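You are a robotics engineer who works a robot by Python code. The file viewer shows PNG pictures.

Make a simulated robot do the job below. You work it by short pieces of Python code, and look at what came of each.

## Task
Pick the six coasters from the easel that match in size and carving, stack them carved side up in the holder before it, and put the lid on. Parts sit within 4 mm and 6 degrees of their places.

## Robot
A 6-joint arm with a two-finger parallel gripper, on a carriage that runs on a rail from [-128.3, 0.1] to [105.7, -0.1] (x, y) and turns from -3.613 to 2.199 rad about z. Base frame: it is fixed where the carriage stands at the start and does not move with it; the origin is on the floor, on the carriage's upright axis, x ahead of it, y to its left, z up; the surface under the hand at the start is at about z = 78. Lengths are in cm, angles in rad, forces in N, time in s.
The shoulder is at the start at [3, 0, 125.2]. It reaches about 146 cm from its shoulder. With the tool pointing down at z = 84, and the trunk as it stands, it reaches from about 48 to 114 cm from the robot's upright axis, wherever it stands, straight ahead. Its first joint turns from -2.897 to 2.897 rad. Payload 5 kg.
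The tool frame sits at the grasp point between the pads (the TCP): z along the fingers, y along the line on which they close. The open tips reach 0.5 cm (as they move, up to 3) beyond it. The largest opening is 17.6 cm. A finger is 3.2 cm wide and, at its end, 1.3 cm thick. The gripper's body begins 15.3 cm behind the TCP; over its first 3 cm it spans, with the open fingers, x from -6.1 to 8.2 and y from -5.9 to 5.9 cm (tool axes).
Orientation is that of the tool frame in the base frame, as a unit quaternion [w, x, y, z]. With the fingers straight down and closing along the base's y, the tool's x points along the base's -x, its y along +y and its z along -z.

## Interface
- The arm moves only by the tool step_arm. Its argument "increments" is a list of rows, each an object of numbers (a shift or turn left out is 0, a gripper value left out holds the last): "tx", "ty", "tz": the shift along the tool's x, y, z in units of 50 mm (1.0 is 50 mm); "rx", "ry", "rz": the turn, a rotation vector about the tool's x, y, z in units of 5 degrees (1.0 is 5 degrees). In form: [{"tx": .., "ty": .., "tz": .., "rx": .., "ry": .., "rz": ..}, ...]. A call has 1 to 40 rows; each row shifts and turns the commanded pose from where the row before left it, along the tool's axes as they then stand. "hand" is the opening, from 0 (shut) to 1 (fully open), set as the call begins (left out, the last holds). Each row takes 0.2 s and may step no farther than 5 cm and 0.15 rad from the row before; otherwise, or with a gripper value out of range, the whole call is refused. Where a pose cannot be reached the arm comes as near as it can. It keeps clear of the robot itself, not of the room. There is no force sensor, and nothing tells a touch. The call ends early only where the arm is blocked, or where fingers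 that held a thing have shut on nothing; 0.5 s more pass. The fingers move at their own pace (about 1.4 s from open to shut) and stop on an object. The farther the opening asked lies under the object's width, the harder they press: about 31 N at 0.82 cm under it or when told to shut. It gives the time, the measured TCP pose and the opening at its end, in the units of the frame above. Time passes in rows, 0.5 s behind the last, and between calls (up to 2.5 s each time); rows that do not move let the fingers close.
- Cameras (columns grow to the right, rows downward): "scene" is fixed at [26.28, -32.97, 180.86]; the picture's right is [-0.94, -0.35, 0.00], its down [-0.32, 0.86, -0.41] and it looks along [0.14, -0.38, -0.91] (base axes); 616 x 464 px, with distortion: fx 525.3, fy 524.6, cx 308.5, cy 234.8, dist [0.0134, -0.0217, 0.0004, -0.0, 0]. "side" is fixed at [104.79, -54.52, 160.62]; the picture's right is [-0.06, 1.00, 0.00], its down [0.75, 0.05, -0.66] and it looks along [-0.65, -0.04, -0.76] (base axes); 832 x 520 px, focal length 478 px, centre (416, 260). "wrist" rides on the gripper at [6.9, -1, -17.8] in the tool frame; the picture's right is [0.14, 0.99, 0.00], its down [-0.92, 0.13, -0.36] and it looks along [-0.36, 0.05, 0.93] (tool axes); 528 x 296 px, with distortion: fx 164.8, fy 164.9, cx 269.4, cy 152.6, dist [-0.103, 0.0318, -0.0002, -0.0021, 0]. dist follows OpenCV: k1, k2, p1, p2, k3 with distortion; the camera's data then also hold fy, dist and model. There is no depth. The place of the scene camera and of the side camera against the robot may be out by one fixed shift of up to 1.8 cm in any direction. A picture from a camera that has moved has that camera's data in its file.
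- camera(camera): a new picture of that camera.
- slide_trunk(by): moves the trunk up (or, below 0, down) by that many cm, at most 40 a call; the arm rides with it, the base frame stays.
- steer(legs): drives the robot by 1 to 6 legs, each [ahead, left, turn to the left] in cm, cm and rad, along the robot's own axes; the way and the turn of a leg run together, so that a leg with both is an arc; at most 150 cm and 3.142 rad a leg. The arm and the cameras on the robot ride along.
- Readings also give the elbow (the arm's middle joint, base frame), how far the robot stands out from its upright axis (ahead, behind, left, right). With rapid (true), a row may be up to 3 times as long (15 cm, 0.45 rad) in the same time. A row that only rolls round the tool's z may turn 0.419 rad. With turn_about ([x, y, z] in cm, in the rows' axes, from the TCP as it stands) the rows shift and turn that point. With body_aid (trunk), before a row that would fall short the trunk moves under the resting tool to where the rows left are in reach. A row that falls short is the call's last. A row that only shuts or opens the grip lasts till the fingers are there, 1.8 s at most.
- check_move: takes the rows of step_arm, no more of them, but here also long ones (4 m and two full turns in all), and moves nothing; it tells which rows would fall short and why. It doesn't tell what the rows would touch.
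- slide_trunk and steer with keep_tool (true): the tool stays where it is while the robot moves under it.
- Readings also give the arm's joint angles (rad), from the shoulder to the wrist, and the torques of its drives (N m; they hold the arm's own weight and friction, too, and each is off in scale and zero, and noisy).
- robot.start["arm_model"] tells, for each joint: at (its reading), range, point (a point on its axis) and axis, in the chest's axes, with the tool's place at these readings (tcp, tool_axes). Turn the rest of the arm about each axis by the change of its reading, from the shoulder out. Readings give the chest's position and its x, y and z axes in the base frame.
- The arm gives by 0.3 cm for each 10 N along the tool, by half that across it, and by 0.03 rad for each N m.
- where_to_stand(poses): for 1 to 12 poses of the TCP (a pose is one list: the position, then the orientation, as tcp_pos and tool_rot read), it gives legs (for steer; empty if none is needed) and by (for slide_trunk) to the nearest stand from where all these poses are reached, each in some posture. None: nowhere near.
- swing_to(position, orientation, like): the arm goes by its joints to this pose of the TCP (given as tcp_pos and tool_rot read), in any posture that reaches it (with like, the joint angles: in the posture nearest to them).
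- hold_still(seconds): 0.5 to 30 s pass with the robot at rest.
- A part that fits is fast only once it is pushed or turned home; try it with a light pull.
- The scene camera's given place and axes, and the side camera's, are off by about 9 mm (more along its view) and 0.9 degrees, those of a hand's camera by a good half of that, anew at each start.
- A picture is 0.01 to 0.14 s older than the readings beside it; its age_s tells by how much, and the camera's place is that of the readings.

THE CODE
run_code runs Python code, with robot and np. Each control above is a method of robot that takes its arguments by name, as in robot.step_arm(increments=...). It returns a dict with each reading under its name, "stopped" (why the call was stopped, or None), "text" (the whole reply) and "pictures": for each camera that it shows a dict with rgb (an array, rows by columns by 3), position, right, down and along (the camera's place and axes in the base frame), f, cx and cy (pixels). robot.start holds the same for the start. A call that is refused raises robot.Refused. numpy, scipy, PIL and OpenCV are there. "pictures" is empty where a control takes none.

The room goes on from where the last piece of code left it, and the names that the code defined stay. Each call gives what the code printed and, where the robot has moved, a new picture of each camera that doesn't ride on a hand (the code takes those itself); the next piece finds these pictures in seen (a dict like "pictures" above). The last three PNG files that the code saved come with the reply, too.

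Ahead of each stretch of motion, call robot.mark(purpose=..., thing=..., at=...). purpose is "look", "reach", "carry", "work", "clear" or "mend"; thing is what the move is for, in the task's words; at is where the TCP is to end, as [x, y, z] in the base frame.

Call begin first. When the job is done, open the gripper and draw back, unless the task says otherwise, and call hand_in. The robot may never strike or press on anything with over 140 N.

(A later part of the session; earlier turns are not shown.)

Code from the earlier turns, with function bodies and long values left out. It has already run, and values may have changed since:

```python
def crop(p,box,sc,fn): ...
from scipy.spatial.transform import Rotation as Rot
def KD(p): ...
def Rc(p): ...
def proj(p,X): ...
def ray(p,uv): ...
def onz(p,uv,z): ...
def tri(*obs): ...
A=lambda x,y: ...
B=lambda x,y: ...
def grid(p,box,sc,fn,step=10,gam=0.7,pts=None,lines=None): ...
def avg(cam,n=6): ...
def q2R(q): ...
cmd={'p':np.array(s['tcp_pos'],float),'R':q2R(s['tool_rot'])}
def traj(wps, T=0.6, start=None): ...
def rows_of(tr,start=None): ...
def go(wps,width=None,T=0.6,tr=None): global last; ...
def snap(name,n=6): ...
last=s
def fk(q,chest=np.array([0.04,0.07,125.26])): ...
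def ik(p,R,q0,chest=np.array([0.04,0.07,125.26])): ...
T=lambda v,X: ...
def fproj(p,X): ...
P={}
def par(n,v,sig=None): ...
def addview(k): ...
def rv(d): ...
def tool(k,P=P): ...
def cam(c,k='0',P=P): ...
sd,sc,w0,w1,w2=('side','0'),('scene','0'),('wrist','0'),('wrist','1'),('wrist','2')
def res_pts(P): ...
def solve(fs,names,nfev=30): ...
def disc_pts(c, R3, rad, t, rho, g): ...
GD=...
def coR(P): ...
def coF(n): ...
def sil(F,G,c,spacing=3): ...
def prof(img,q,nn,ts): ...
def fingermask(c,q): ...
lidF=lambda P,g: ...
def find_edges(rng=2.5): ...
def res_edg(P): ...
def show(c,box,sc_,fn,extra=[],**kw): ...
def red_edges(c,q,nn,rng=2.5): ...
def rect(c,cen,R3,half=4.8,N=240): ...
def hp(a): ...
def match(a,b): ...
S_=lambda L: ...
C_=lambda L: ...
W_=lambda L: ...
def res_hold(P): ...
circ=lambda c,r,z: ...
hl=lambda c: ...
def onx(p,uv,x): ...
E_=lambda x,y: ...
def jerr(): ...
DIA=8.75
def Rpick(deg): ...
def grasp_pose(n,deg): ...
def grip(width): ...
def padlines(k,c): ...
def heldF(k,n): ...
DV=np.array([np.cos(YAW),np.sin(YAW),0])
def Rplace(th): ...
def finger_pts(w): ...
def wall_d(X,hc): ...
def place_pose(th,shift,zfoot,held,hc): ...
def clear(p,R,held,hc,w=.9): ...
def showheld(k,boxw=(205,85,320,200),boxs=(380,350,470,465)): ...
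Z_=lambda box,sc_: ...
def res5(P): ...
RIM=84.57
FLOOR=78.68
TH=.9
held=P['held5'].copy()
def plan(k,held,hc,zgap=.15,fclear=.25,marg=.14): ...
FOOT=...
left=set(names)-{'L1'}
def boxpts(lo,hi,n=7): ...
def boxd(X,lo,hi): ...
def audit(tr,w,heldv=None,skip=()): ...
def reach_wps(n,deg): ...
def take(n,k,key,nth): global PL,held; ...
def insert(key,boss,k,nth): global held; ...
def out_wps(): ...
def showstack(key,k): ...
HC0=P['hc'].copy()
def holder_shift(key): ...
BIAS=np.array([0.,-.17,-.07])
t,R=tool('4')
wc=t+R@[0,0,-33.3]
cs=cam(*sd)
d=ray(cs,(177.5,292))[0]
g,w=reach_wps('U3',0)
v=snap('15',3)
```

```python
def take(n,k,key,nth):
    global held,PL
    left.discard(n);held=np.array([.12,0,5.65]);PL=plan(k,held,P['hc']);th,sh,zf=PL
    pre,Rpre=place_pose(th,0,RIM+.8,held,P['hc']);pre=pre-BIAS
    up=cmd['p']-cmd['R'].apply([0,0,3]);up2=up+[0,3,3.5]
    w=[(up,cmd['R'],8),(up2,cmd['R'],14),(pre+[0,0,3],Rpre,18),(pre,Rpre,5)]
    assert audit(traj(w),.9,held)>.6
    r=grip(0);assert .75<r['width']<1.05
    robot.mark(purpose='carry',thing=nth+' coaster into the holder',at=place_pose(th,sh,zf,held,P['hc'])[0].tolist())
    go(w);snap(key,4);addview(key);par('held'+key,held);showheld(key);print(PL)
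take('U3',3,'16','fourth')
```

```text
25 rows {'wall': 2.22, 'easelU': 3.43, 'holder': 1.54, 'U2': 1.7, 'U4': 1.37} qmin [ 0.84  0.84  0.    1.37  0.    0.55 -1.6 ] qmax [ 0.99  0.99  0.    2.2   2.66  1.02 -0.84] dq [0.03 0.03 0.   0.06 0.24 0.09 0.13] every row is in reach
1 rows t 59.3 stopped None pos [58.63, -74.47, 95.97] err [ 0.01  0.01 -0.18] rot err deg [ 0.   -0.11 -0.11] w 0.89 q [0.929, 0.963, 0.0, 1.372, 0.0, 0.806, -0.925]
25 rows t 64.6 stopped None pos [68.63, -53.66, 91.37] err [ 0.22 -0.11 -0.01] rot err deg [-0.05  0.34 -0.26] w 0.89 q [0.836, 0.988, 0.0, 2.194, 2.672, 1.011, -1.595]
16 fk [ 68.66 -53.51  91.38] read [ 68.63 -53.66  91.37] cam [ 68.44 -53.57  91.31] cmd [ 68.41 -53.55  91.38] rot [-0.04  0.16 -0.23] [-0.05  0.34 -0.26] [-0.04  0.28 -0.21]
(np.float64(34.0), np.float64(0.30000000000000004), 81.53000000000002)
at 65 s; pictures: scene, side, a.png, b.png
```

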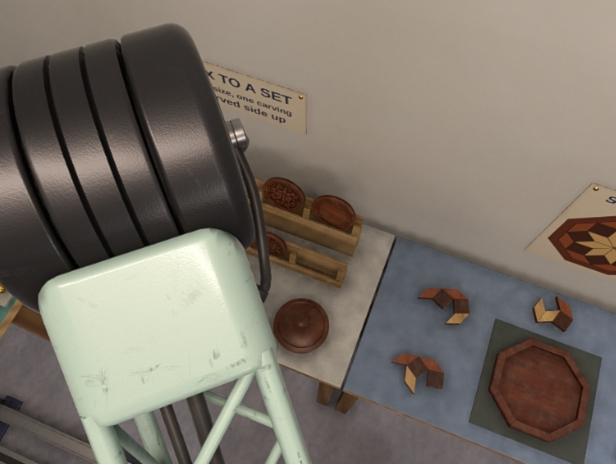

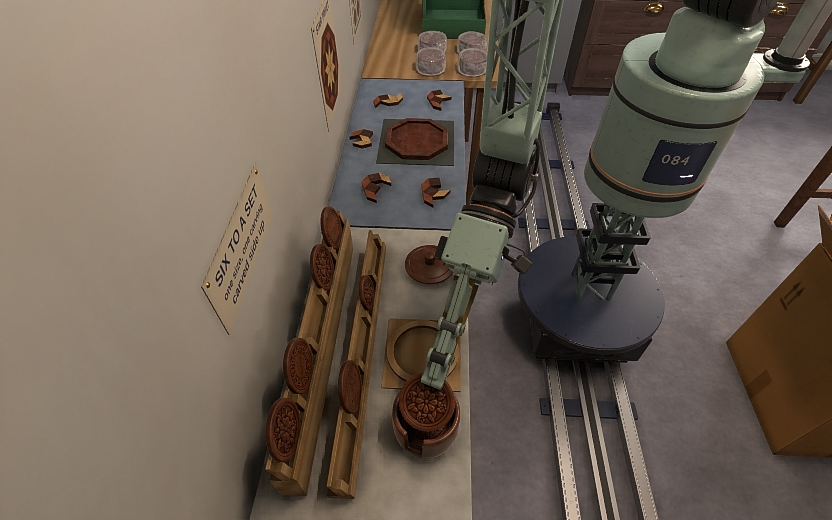

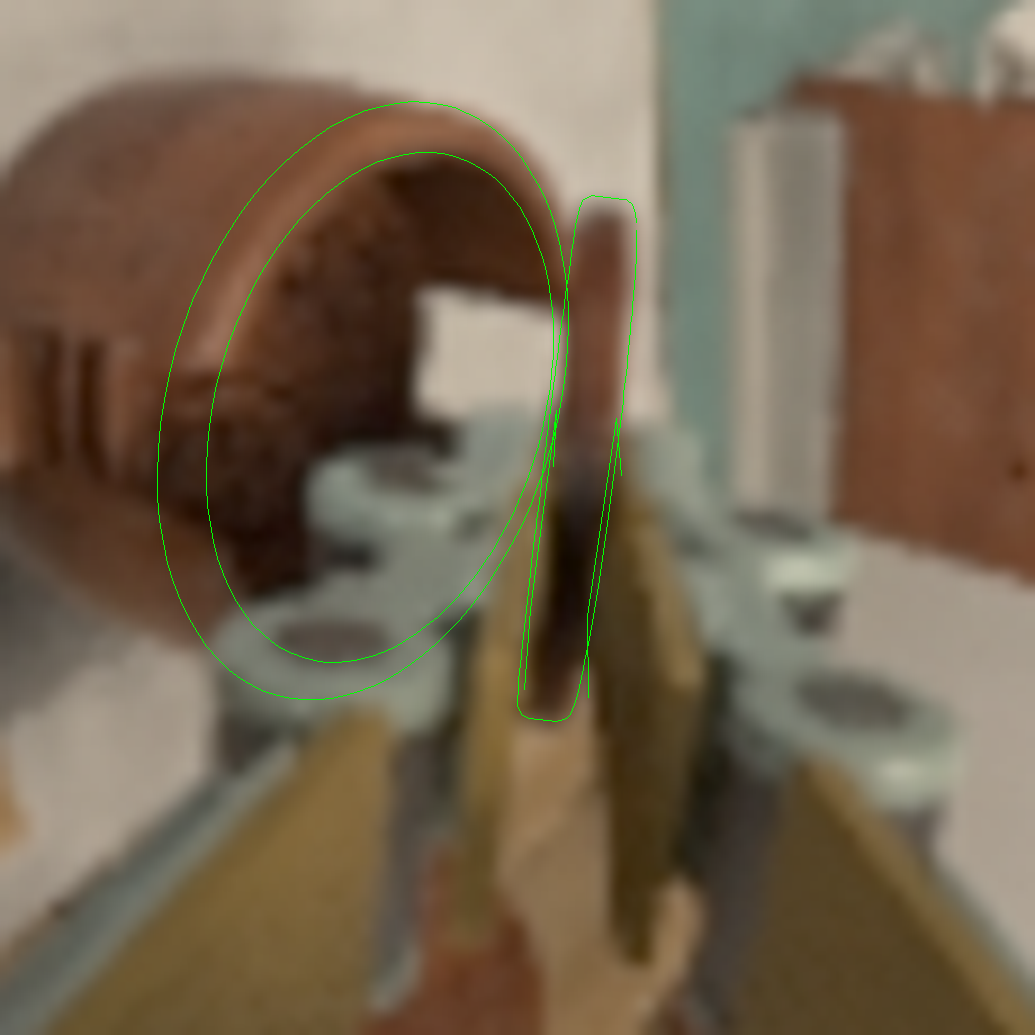

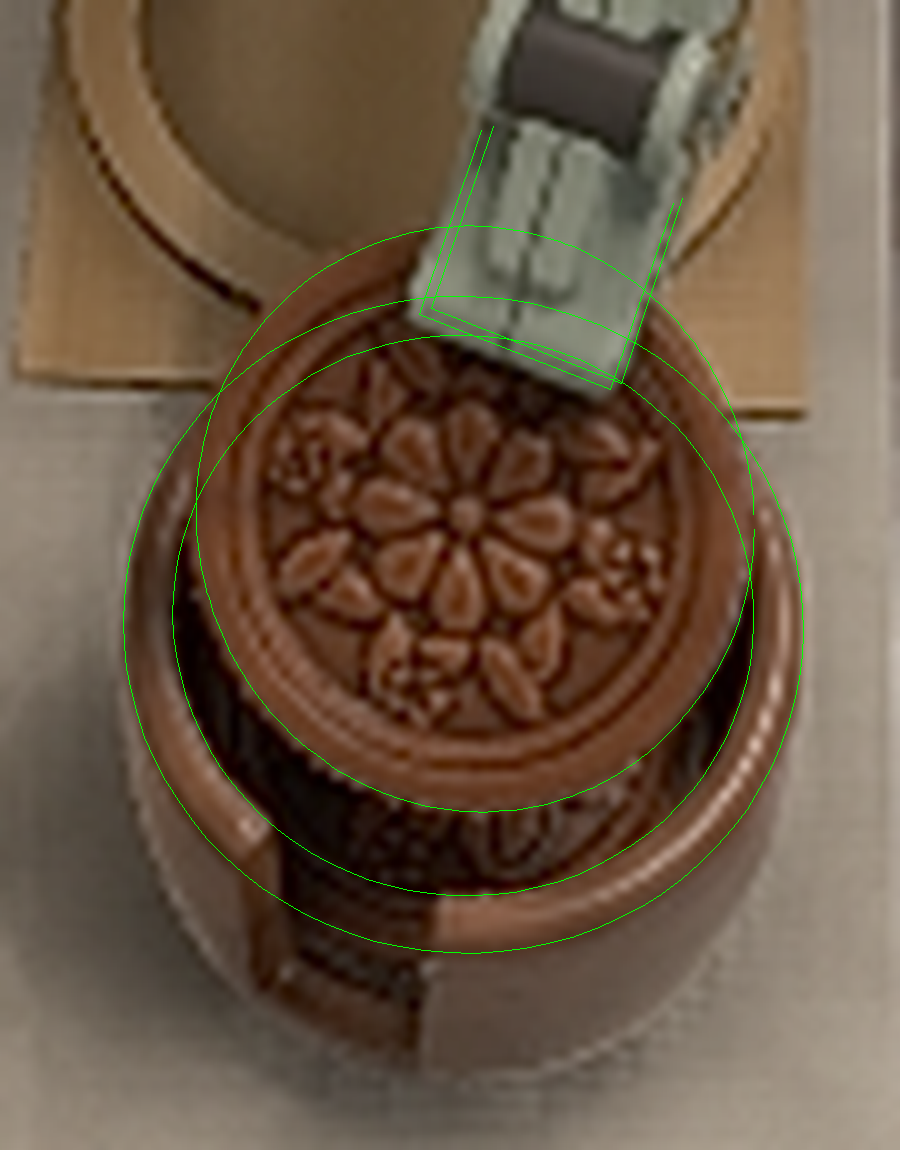

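```python
def release(key,k,nth):
    w=out_wps();robot.mark(purpose='clear',thing=nth+' coaster in the holder',at=w[-1][0].tolist())
    grip(1.7);go(w,T=.4);v=snap(key,3);addview(key);d=holder_shift(key);print('holder',d);P['hc']=HC0+d[:2];showstack(key,k)
    grid(v['wrist'],(190,70,320,200),7,'b.png',0,lines=[fproj(cam('wrist',key),circ(P['hc'],DIA/2,FLOOR+TH*k))])
insert('16',(467,515),3,'fourth');release('17',4,'fourth')
```

```text
held [0.09 0.   5.6 ] bias [ 0.14 -0.05 -0.05]
(np.float64(0.21614055169066404), np.float64(0.2246421112097864))
9 rows t 66.6 stopped None pos [68.66, -53.82, 87.39] err [-0.   -0.11 -0.11] rot err deg [-0.05  0.34 -0.26] w 0.89 q [0.838, 1.054, 0.0, 2.164, 2.681, 1.042, -1.614]
16b fk [ 68.73 -53.82  87.47] read [ 68.66 -53.82  87.39] cam [ 68.75 -53.9   87.3 ] cmd [ 68.66 -53.71  87.5 ] rot [-0.02  0.23 -0.3 ] [-0.05  0.34 -0.26] [-0.15  0.2  -0.21]
[-0.99, -48.04, -0.77, -3.05, -0.4, 4.34, 0.21] [-0.51, -48.78, -2.96, -4.05, -0.34, 4.2, 0.48]
1 rows t 67.2 stopped None pos [68.66, -53.81, 87.39] err [-0.   -0.1  -0.11] rot err deg [-0.05  0.34 -0.26] w 1.65 q [0.838, 1.054, 0.0, 2.164, 2.681, 1.04, -1.614]
9 rows t 69.5 stopped None pos [63.74, -51.98, 93.01] err [ 0.14 -0.11 -0.12] rot err deg [-0.11  0.42 -0.31] w 1.68 q [0.88, 0.955, 0.0, 2.297, 2.651, 1.068, -1.637]
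17 fk [ 63.8  -51.86  93.07] read [ 63.74 -51.98  93.01] cam [ 63.67 -51.95  92.98] cmd [ 63.6  -51.87  93.13] rot [-0.02  0.38 -0.31] [-0.11  0.42 -0.31] [-0.03  0.41 -0.23]
holder [-0.01 -0.02  0.  ]
at 69 s; pictures: scene, side, c.png, b.png
```

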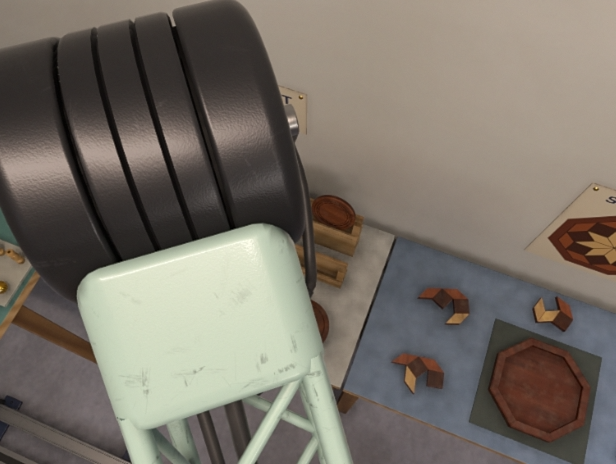

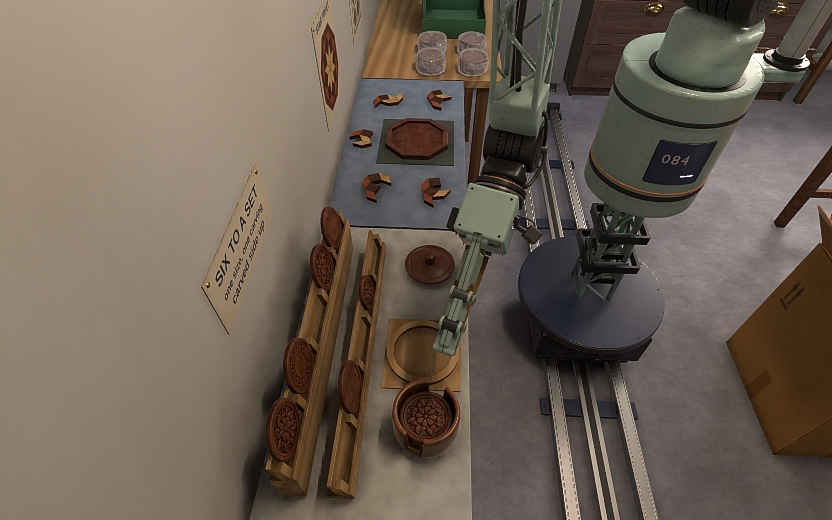

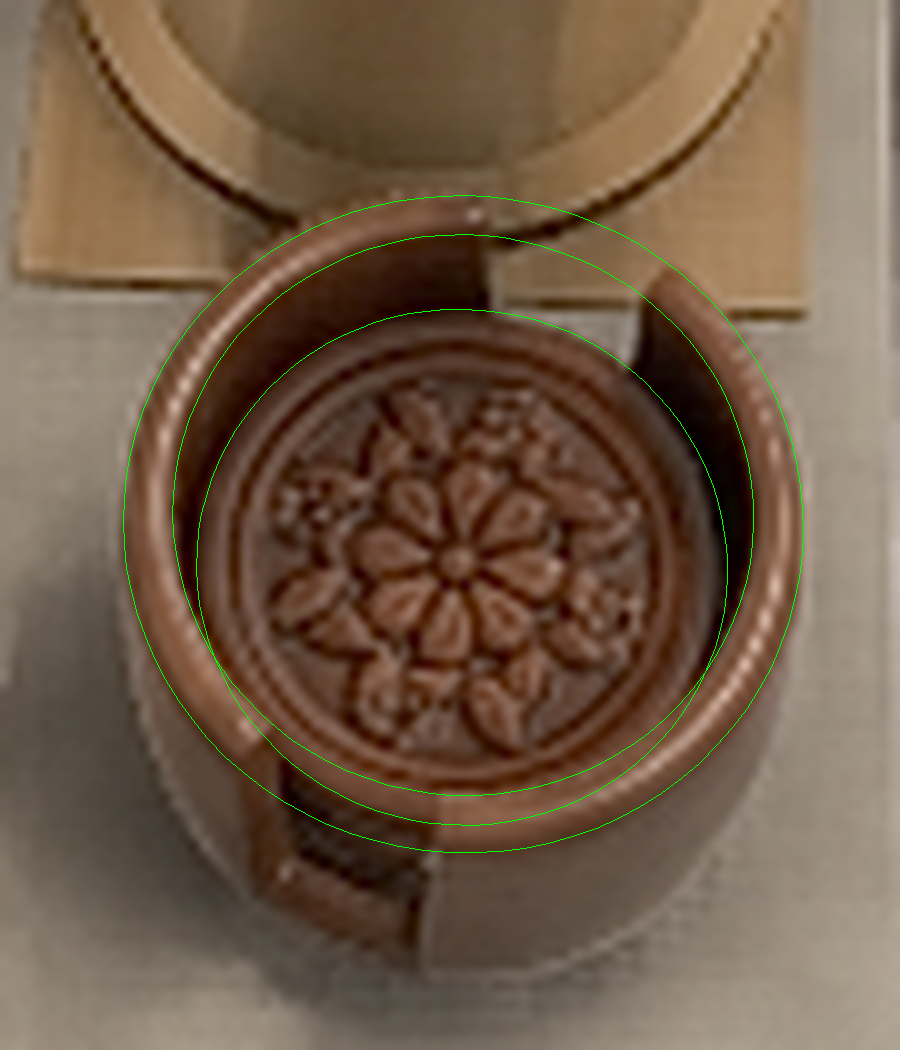

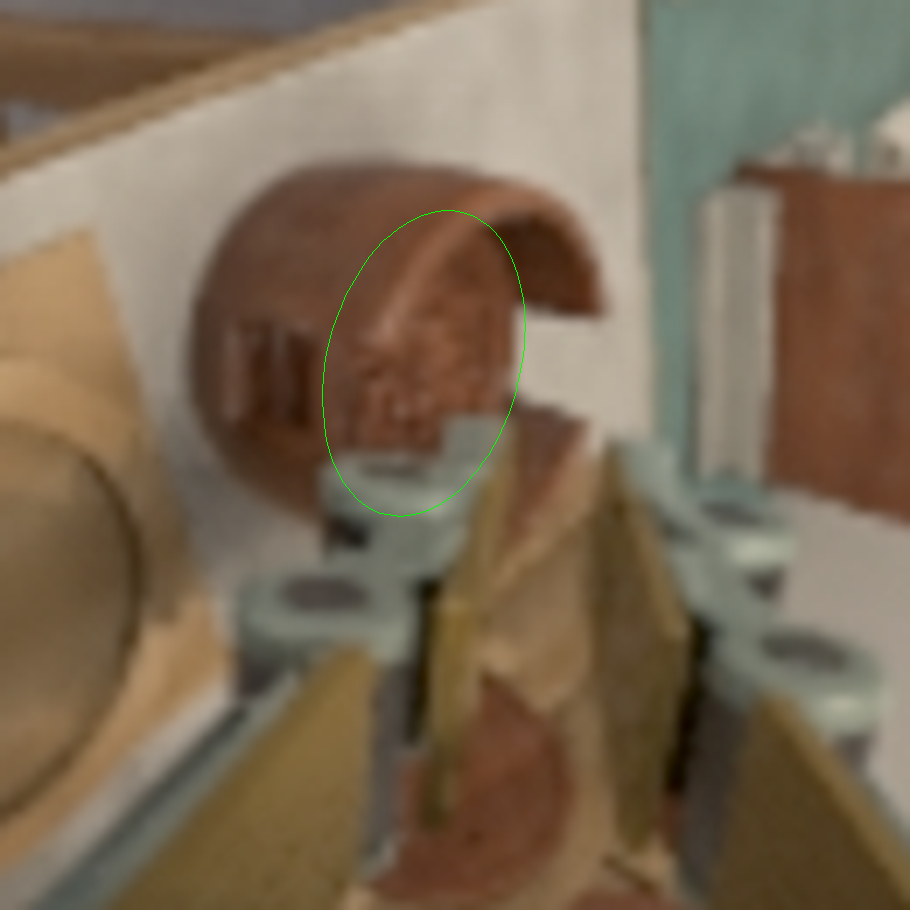

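```python
g,w=reach_wps('U1',0)
assert audit(traj(w),6.8)>.4
robot.mark(purpose='reach',thing='fifth matching coaster on the easel',at=g.tolist())
go(w,width=6.8);v=snap('18',3);addview('18');print(last['joint torques']);grid(v['wrist'],(180,70,360,220),5,'a.png',0,lines=padlines('18','wrist')+[sil(coF('U1'),GD,('wrist','18'),1)[1]])
```

```text
24 rows {'wall': 1.91, 'easelU': 3.16, 'U1': 0.66} qmin [ 0.78  0.88  0.    0.81  0.    0.53 -1.65] qmax [ 0.94  1.19  0.    2.29  2.62  1.17 -0.65] dq [0.02 0.04 0.   0.11 0.27 0.11 0.17] every row is in reach
24 rows t 74.7 stopped None pos [79.09, -74.68, 96.02] err [ 0.04 -0.17 -0.06] rot err deg [ 0.11  0.11 -0.23] w 6.81 q [0.777, 1.194, 0.0, 0.81, 0.0, 1.14, -0.773]
18 fk [ 79.02 -74.64  96.  ] read [ 79.09 -74.68  96.02] cam [ 79.19 -74.68  95.82] cmd [ 79.05 -74.51  96.08] rot [ 0.1   0.1  -0.22] [ 0.11  0.11 -0.23] [ 0.04  0.08 -0.04]
[-0.18, -63.44, -1.59, -18.41, -0.16, 0.06, 0.3]
at 75 s; pictures: scene, side, a.png
```

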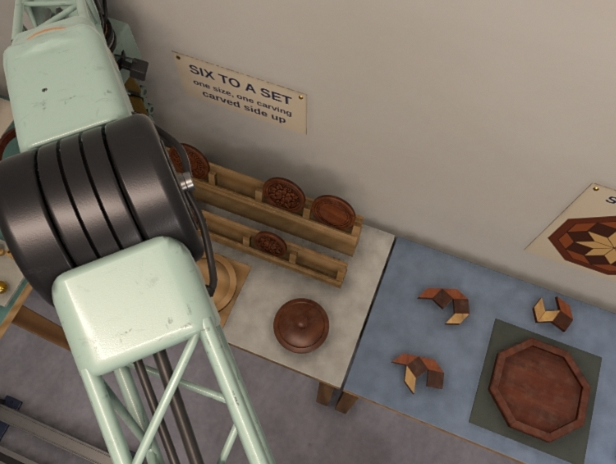

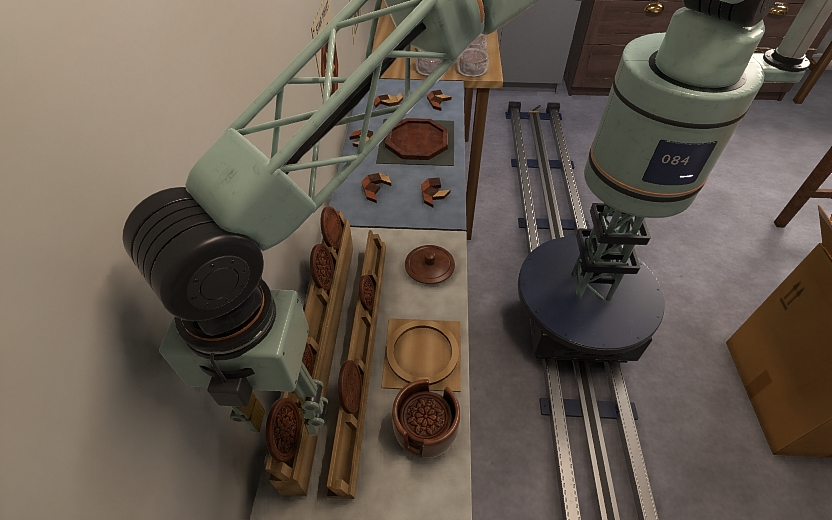

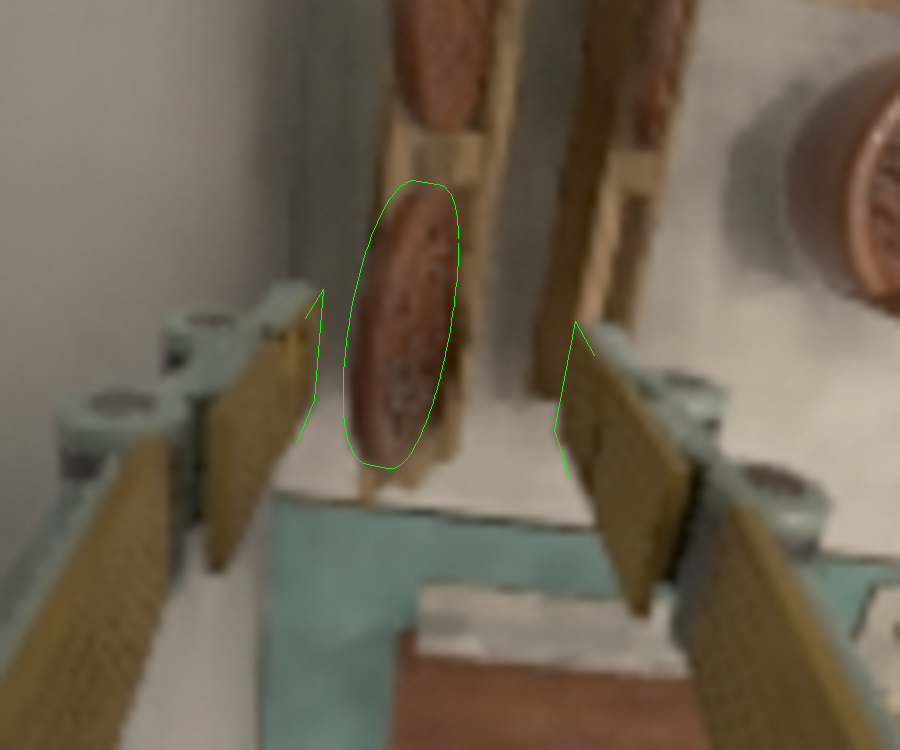

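```python
FLOOR=78.58;BIAS=np.array([.04,-.14,-.09])
take('U1',4,'19','fifth')
```

```text
26 rows {'wall': 2.19, 'easelU': 3.35, 'holder': 1.44, 'U2': 1.42} qmin [ 0.77  0.89  0.    0.82  0.    0.57 -1.64] qmax [ 0.92  1.19  0.    2.22  2.66  1.16 -0.66] dq [0.02 0.04 0.   0.09 0.26 0.11 0.16] every row is in reach
1 rows t 75.6 stopped None pos [79.1, -74.68, 96.01] err [ 0.05 -0.17 -0.07] rot err deg [ 0.11  0.   -0.23] w 0.89 q [0.777, 1.194, 0.0, 0.812, 0.0, 1.138, -0.773]
26 rows t 81.1 stopped None pos [68.19, -53.56, 90.72] err [ 0.07 -0.07  0.04] rot err deg [ 0.25  0.27 -0.4 ] w 0.89 q [0.853, 1.042, 0.0, 2.208, 2.665, 1.154, -1.625]
19 fk [ 68.28 -53.41  90.56] read [ 68.19 -53.56  90.72] cam [ 68.15 -53.71  90.43] cmd [ 68.12 -53.49  90.68] rot [ 0.26  0.3  -0.18] [ 0.25  0.27 -0.4 ] [ 0.23  0.34 -0.12]
(np.float64(29.0), np.float64(0.25), 82.33)
at 81 s; pictures: scene, side, a.png, b.png
```

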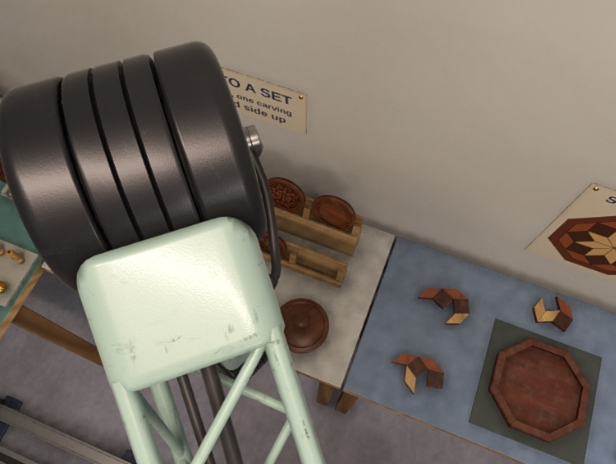

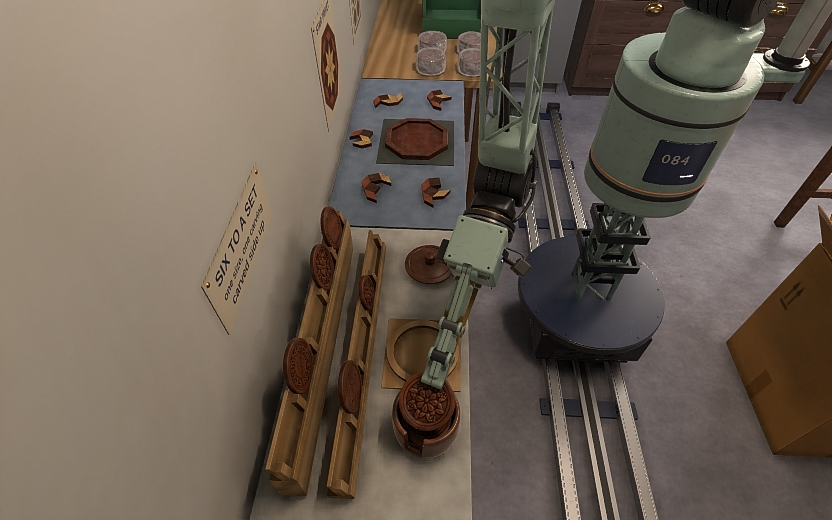

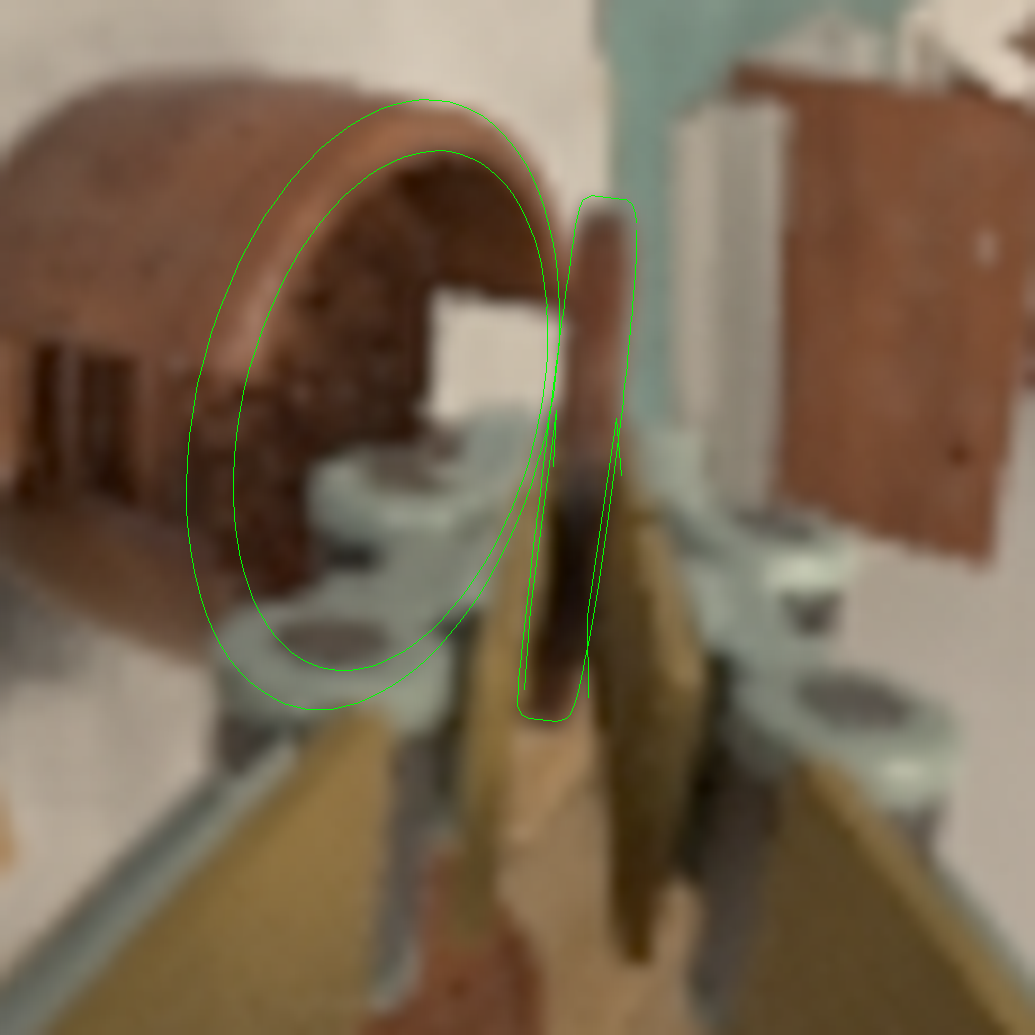

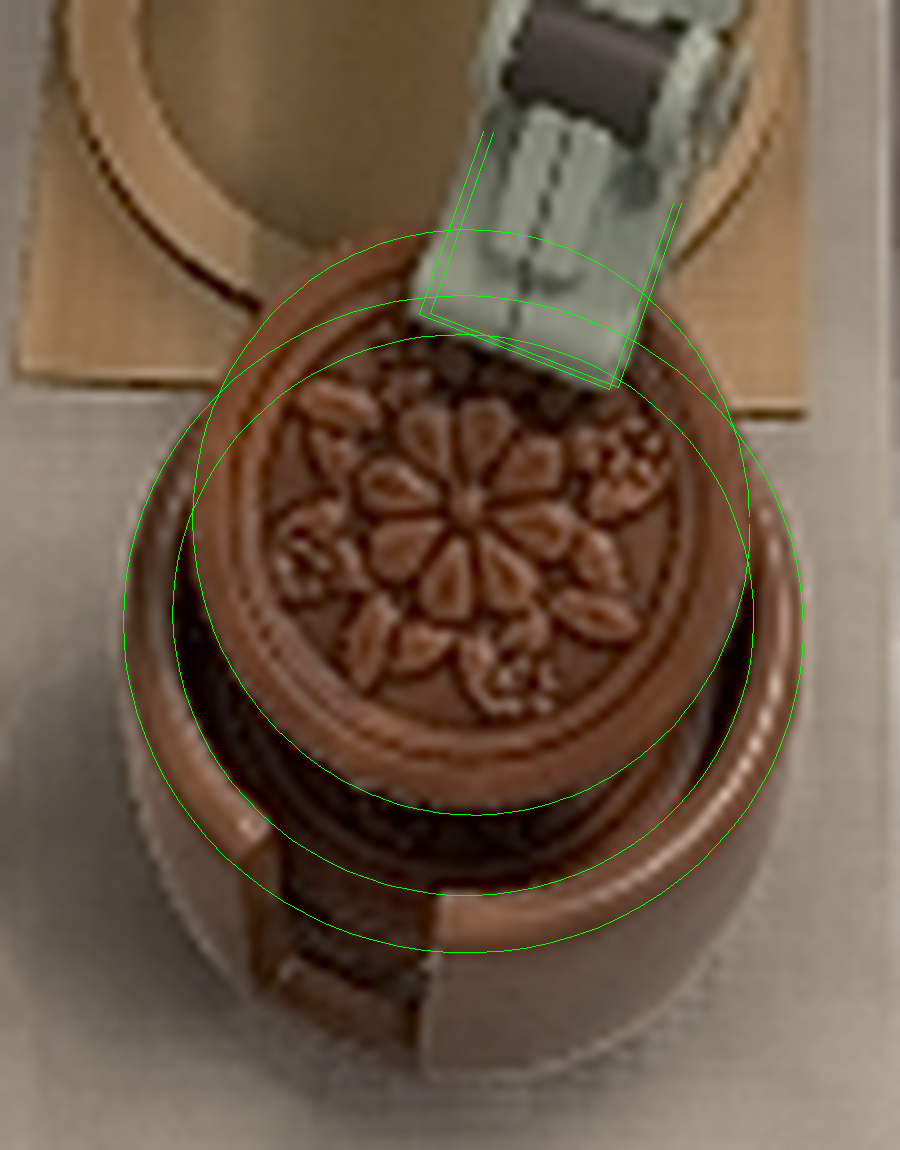

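```python
def out2(p,R,held,th2=42,nudge=.25):
    c=np.array([0,-.85,held[2]-DIA/2]);cw=p+R.apply(c)+nudge*DV;R2=Rplace(th2);p2=cw-R2.apply(c)
    return [(p2,R2,3,.4),(p2+R2.apply([0,0,-3]),R2,4),(p2+R2.apply([0,0,-6])+[0,0,2],R2,12)]
h=np.array([.1,0,5.5])
for k,ths in((4,(29,31,33)),(5,(23,25,27,29))):
    for th in ths:
        p,R=place_pose(th,.3,FLOOR+k*TH+.15,h,P['hc']);tr=traj(out2(p,R,h),.4,(p,R));t=np.radians(th)
        print(k,th,'foot',round(.3+DIA/2*np.cos(t)-TH/2*np.sin(t),2),np.round(clear(p,R,h,P['hc'],1.7),2),np.round([clear(a,b,h,P['hc'],1.7)[1] for a,b in tr],2))
```

```text
4 29 foot 3.91 [0.2 0.3] [0.3  0.3  0.31 0.32 0.32 0.41 0.91 1.83 3.62 5.27 5.85]
4 31 foot 3.82 [0.21 0.54] [0.54 0.54 0.54 0.55 0.55 0.78 1.27 2.21 3.98 5.54 6.09]
4 33 foot 3.72 [0.21 0.76] [0.76 0.76 0.77 0.77 0.94 1.43 2.33 4.08 5.74 6.32]
5 23 foot 4.15 [0.17 0.35] [0.35 0.33 0.31 0.3  0.3  0.29 0.39 0.91 1.82 3.64 5.36 5.96]
5 25 foot 4.07 [0.18 0.6 ] [0.59 0.58 0.55 0.53 0.52 0.52 0.77 1.27 2.2  3.99 5.63 6.2 ]
5 27 foot 3.99 [0.21 0.84] [0.83 0.81 0.78 0.75 0.74 0.93 1.46 2.34 4.12 5.85 6.45]
5 29 foot 3.91 [0.24 1.07] [1.06 1.03 1.   0.97 0.98 1.31 1.81 2.72 4.48 6.12 6.69]
at 81 s; pictures: none, as the robot has not moved
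```

```python
PL=(30.,.3,FLOOR+4*TH+.15)
out_wps=lambda:out2(cmd['p'].copy(),cmd['R'],held,41,.2)
insert('19',(467,505),4,'fifth');release('20',5,'fifth')
```

```text
held [0.08 0.   5.44] bias [ 0.06 -0.08 -0.14]
(np.float64(0.20304631555803976), np.float64(0.423680272380103))
8 rows t 83.1 stopped None pos [68.79, -53.71, 87.54] err [ 0.17 -0.04 -0.17] rot err deg [ 0.25 -0.09 -0.16] w 0.89 q [0.848, 1.086, 0.0, 2.173, 2.672, 1.152, -1.63]
19b fk [ 68.86 -53.74  87.67] read [ 68.79 -53.71  87.54] cam [ 68.69 -53.81  87.42] cmd [ 68.62 -53.67  87.71] rot [ 0.08 -0.07 -0.14] [ 0.25 -0.09 -0.16] [ 0.17  0.09 -0.12]
[-0.63, -48.48, -2.44, -2.66, -0.49, 4.53, 0.14] [-1.51, -48.54, -1.55, -3.19, -0.33, 4.32, 0.46]
1 rows t 83.7 stopped None pos [68.74, -53.72, 87.59] err [ 0.12 -0.05 -0.12] rot err deg [ 0.25 -0.09 -0.16] w 1.69 q [0.848, 1.086, 0.0, 2.175, 2.672, 1.152, -1.628]
11 rows t 86.4 stopped None pos [64.88, -52.45, 93.55] err [ 0.09 -0.17 -0.17] rot err deg [ 0.   -0.19 -0.32] w 1.69 q [0.852, 0.895, 0.0, 2.246, 2.646, 0.859, -1.571]
20 fk [ 64.89 -52.42  93.6 ] read [ 64.88 -52.45  93.55] cam [ 64.8  -52.41  93.51] cmd [ 64.79 -52.28  93.72] rot [-0.1  -0.22 -0.41] [ 0.   -0.19 -0.32] [-0.12 -0.12 -0.26]
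holder [-0.01 -0.02  0.02]
at 86 s; pictures: scene, side, c.png, b.png
```

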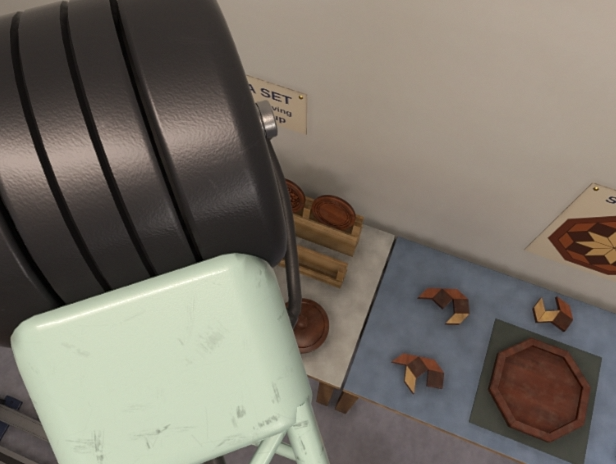

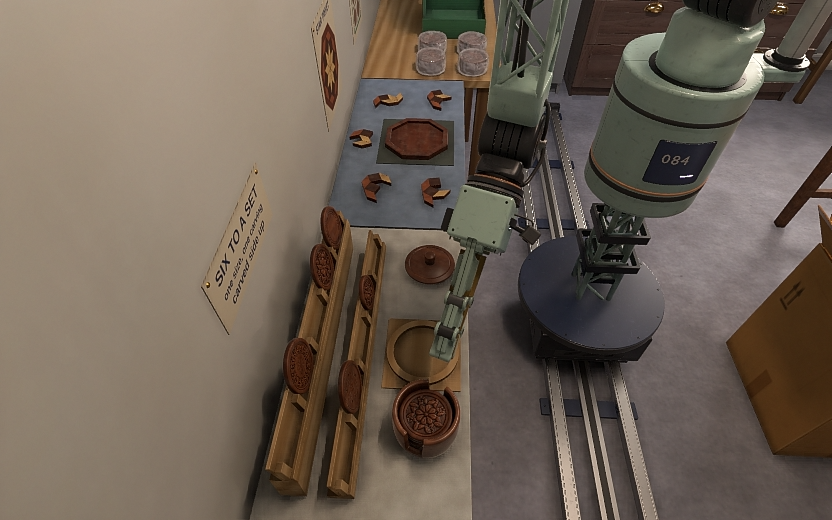

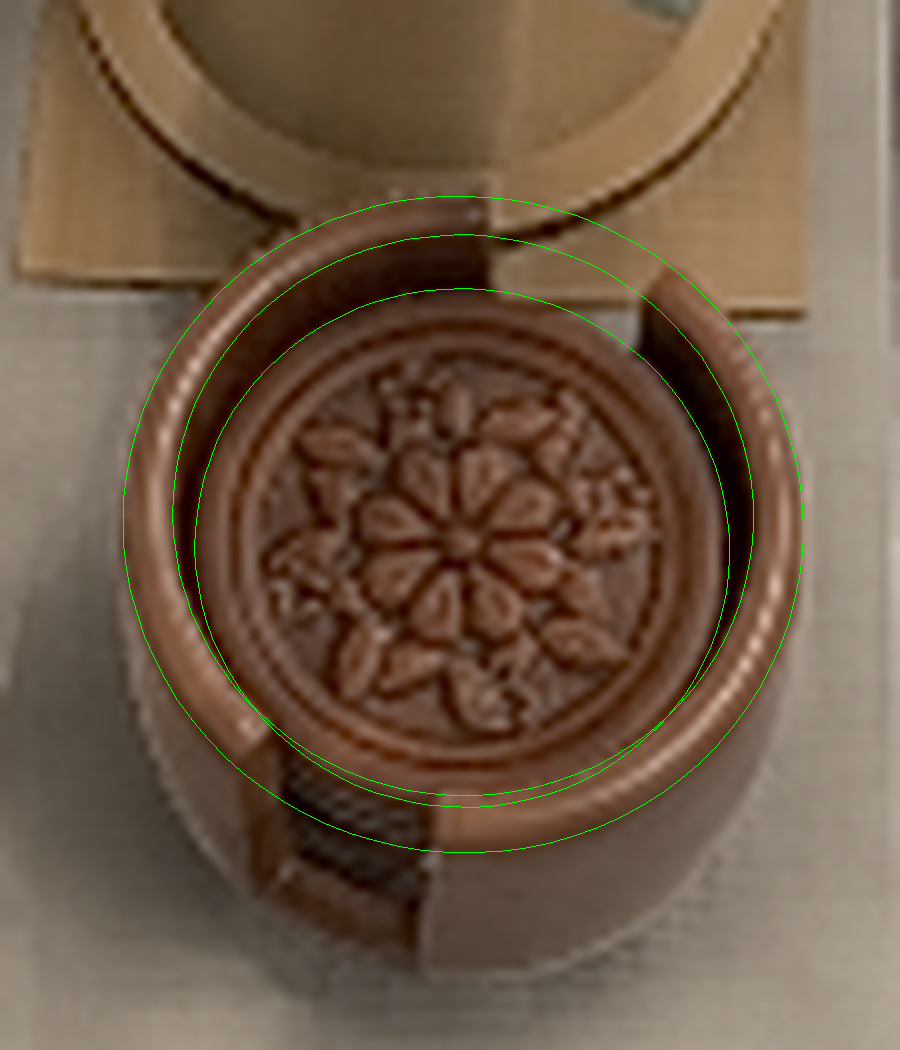

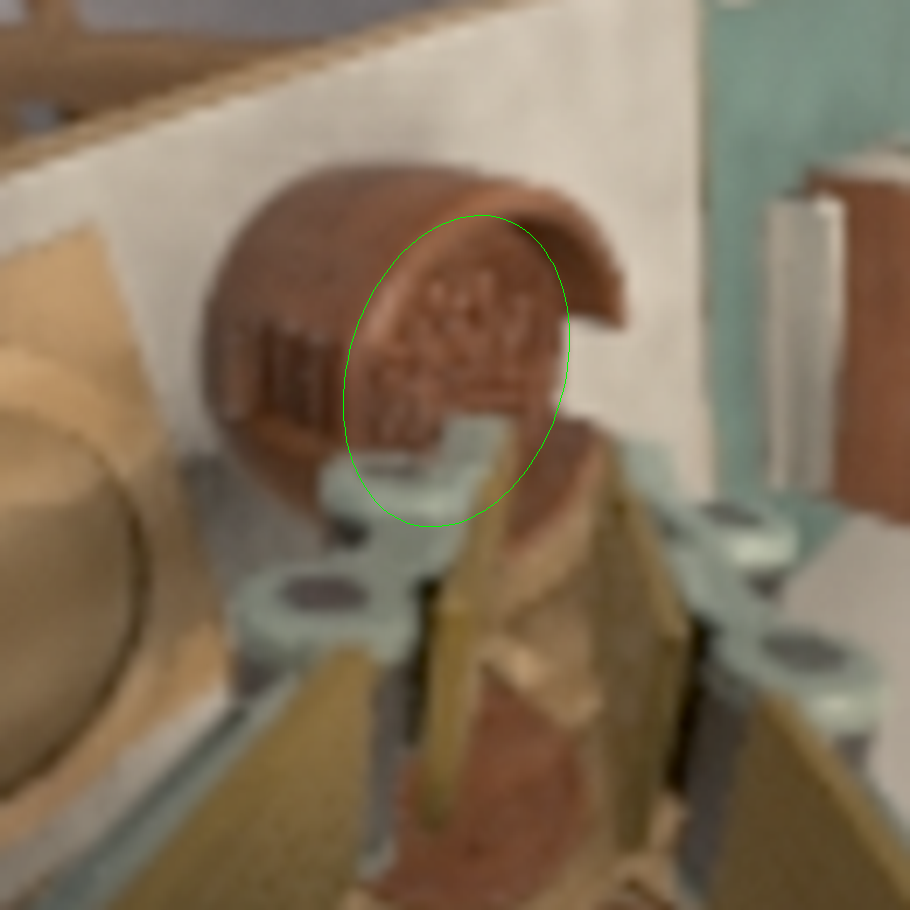

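```python
g,w=reach_wps('U4',0)
assert audit(traj(w),6.8)>.4
robot.mark(purpose='reach',thing='sixth matching coaster on the easel',at=g.tolist())
go(w,width=6.8);v=snap('21',3);addview('21');print(last['joint torques']);grid(v['wrist'],(180,40,420,220),5,'a.png',0,lines=padlines('21','wrist')+[sil(coF('U4'),GD,('wrist','21'),1)[1]])
```

```text
23 rows {'wall': 1.97, 'easelU': 3.27, 'U4': 0.75} qmin [ 0.86  0.81  0.    1.54  0.    0.51 -1.58] qmax [ 1.05  0.89  0.    2.24  2.61  0.84 -0.91] dq [0.04 0.02 0.   0.06 0.25 0.08 0.12] every row is in reach
23 rows t 91.4 stopped None pos [48.49, -74.39, 96.18] err [ 0.09  0.06 -0.02] rot err deg [-0.11  0.11 -0.34] w 6.79 q [1.021, 0.892, 0.0, 1.548, -0.003, 0.7, -1.014]
21 fk [ 48.57 -74.34  96.2 ] read [ 48.49 -74.39  96.18] cam [ 48.48 -74.48  96.25] cmd [ 48.4  -74.45  96.2 ] rot [-0.13  0.05 -0.26] [-0.11  0.11 -0.34] [-0.23  0.09 -0.14]
[-0.3, -53.42, -1.75, -14.43, -0.3, 0.2, 0.28]
at 91 s; pictures: scene, side, a.png
```

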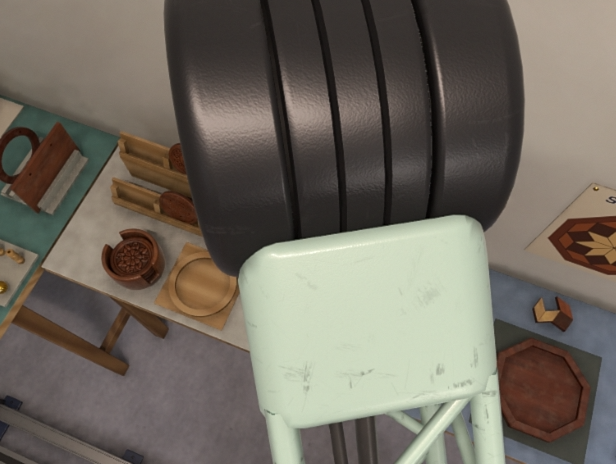

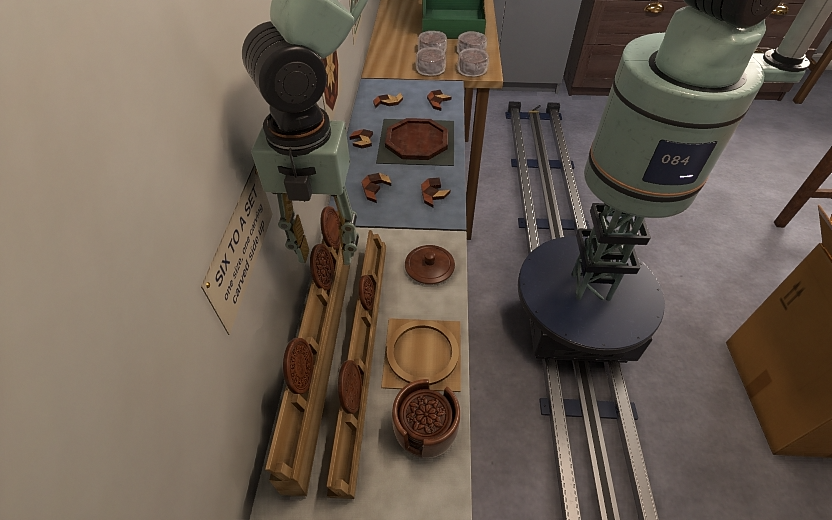

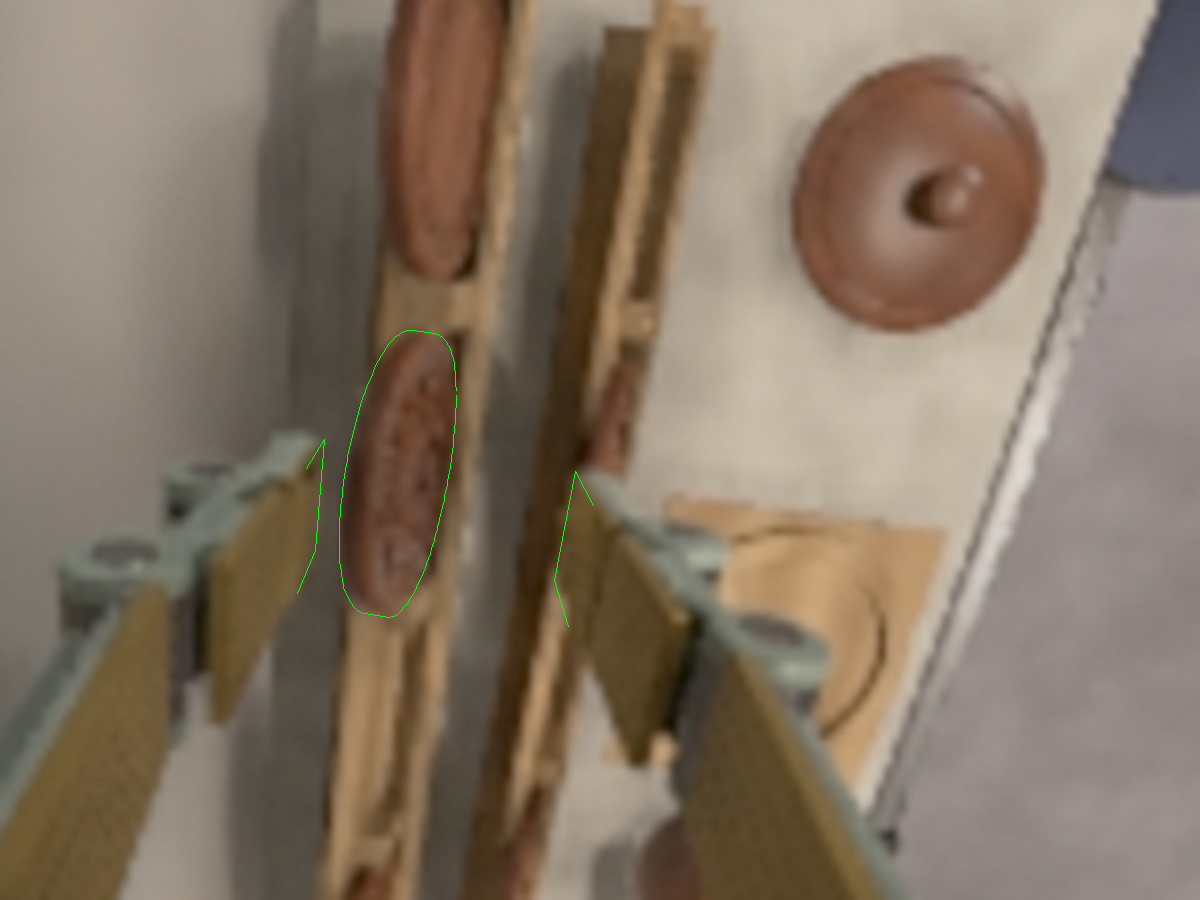

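```python
plan=lambda k,held,hc:(26.,.3,FLOOR+5*TH+.12)
take('U4',5,'22','sixth')
```

```text
26 rows {'wall': 2.25, 'easelU': 3.47, 'holder': 1.35, 'U5': 1.34} qmin [ 0.87  0.8   0.    1.54  0.    0.62 -1.7 ] qmax [ 1.07  1.08  0.    2.23  2.65  1.25 -1.  ] dq [0.04 0.03 0.   0.05 0.21 0.1  0.1 ] every row is in reach
1 rows t 92.6 stopped None pos [48.45, -74.45, 96.1] err [ 0.05  0.   -0.1 ] rot err deg [-0.23  0.11 -0.23] w 0.89 q [1.021, 0.892, 0.0, 1.548, -0.003, 0.7, -1.016]
26 rows t 98.1 stopped None pos [68.14, -53.74, 90.18] err [ 0.14 -0.29 -0.05] rot err deg [ 0.06  0.17 -0.34] w 0.89 q [0.862, 1.077, 0.0, 2.208, 2.66, 1.239, -1.644]
22 fk [ 68.23 -53.55  90.15] read [ 68.14 -53.74  90.18] cam [ 68.14 -53.78  90.1 ] cmd [ 68.   -53.45  90.23] rot [ 0.12  0.22 -0.18] [ 0.06  0.17 -0.34] [ 0.07  0.14 -0.2 ]
(26.0, 0.3, 83.2)
at 98 s; pictures: scene, side, a.png, b.png
```

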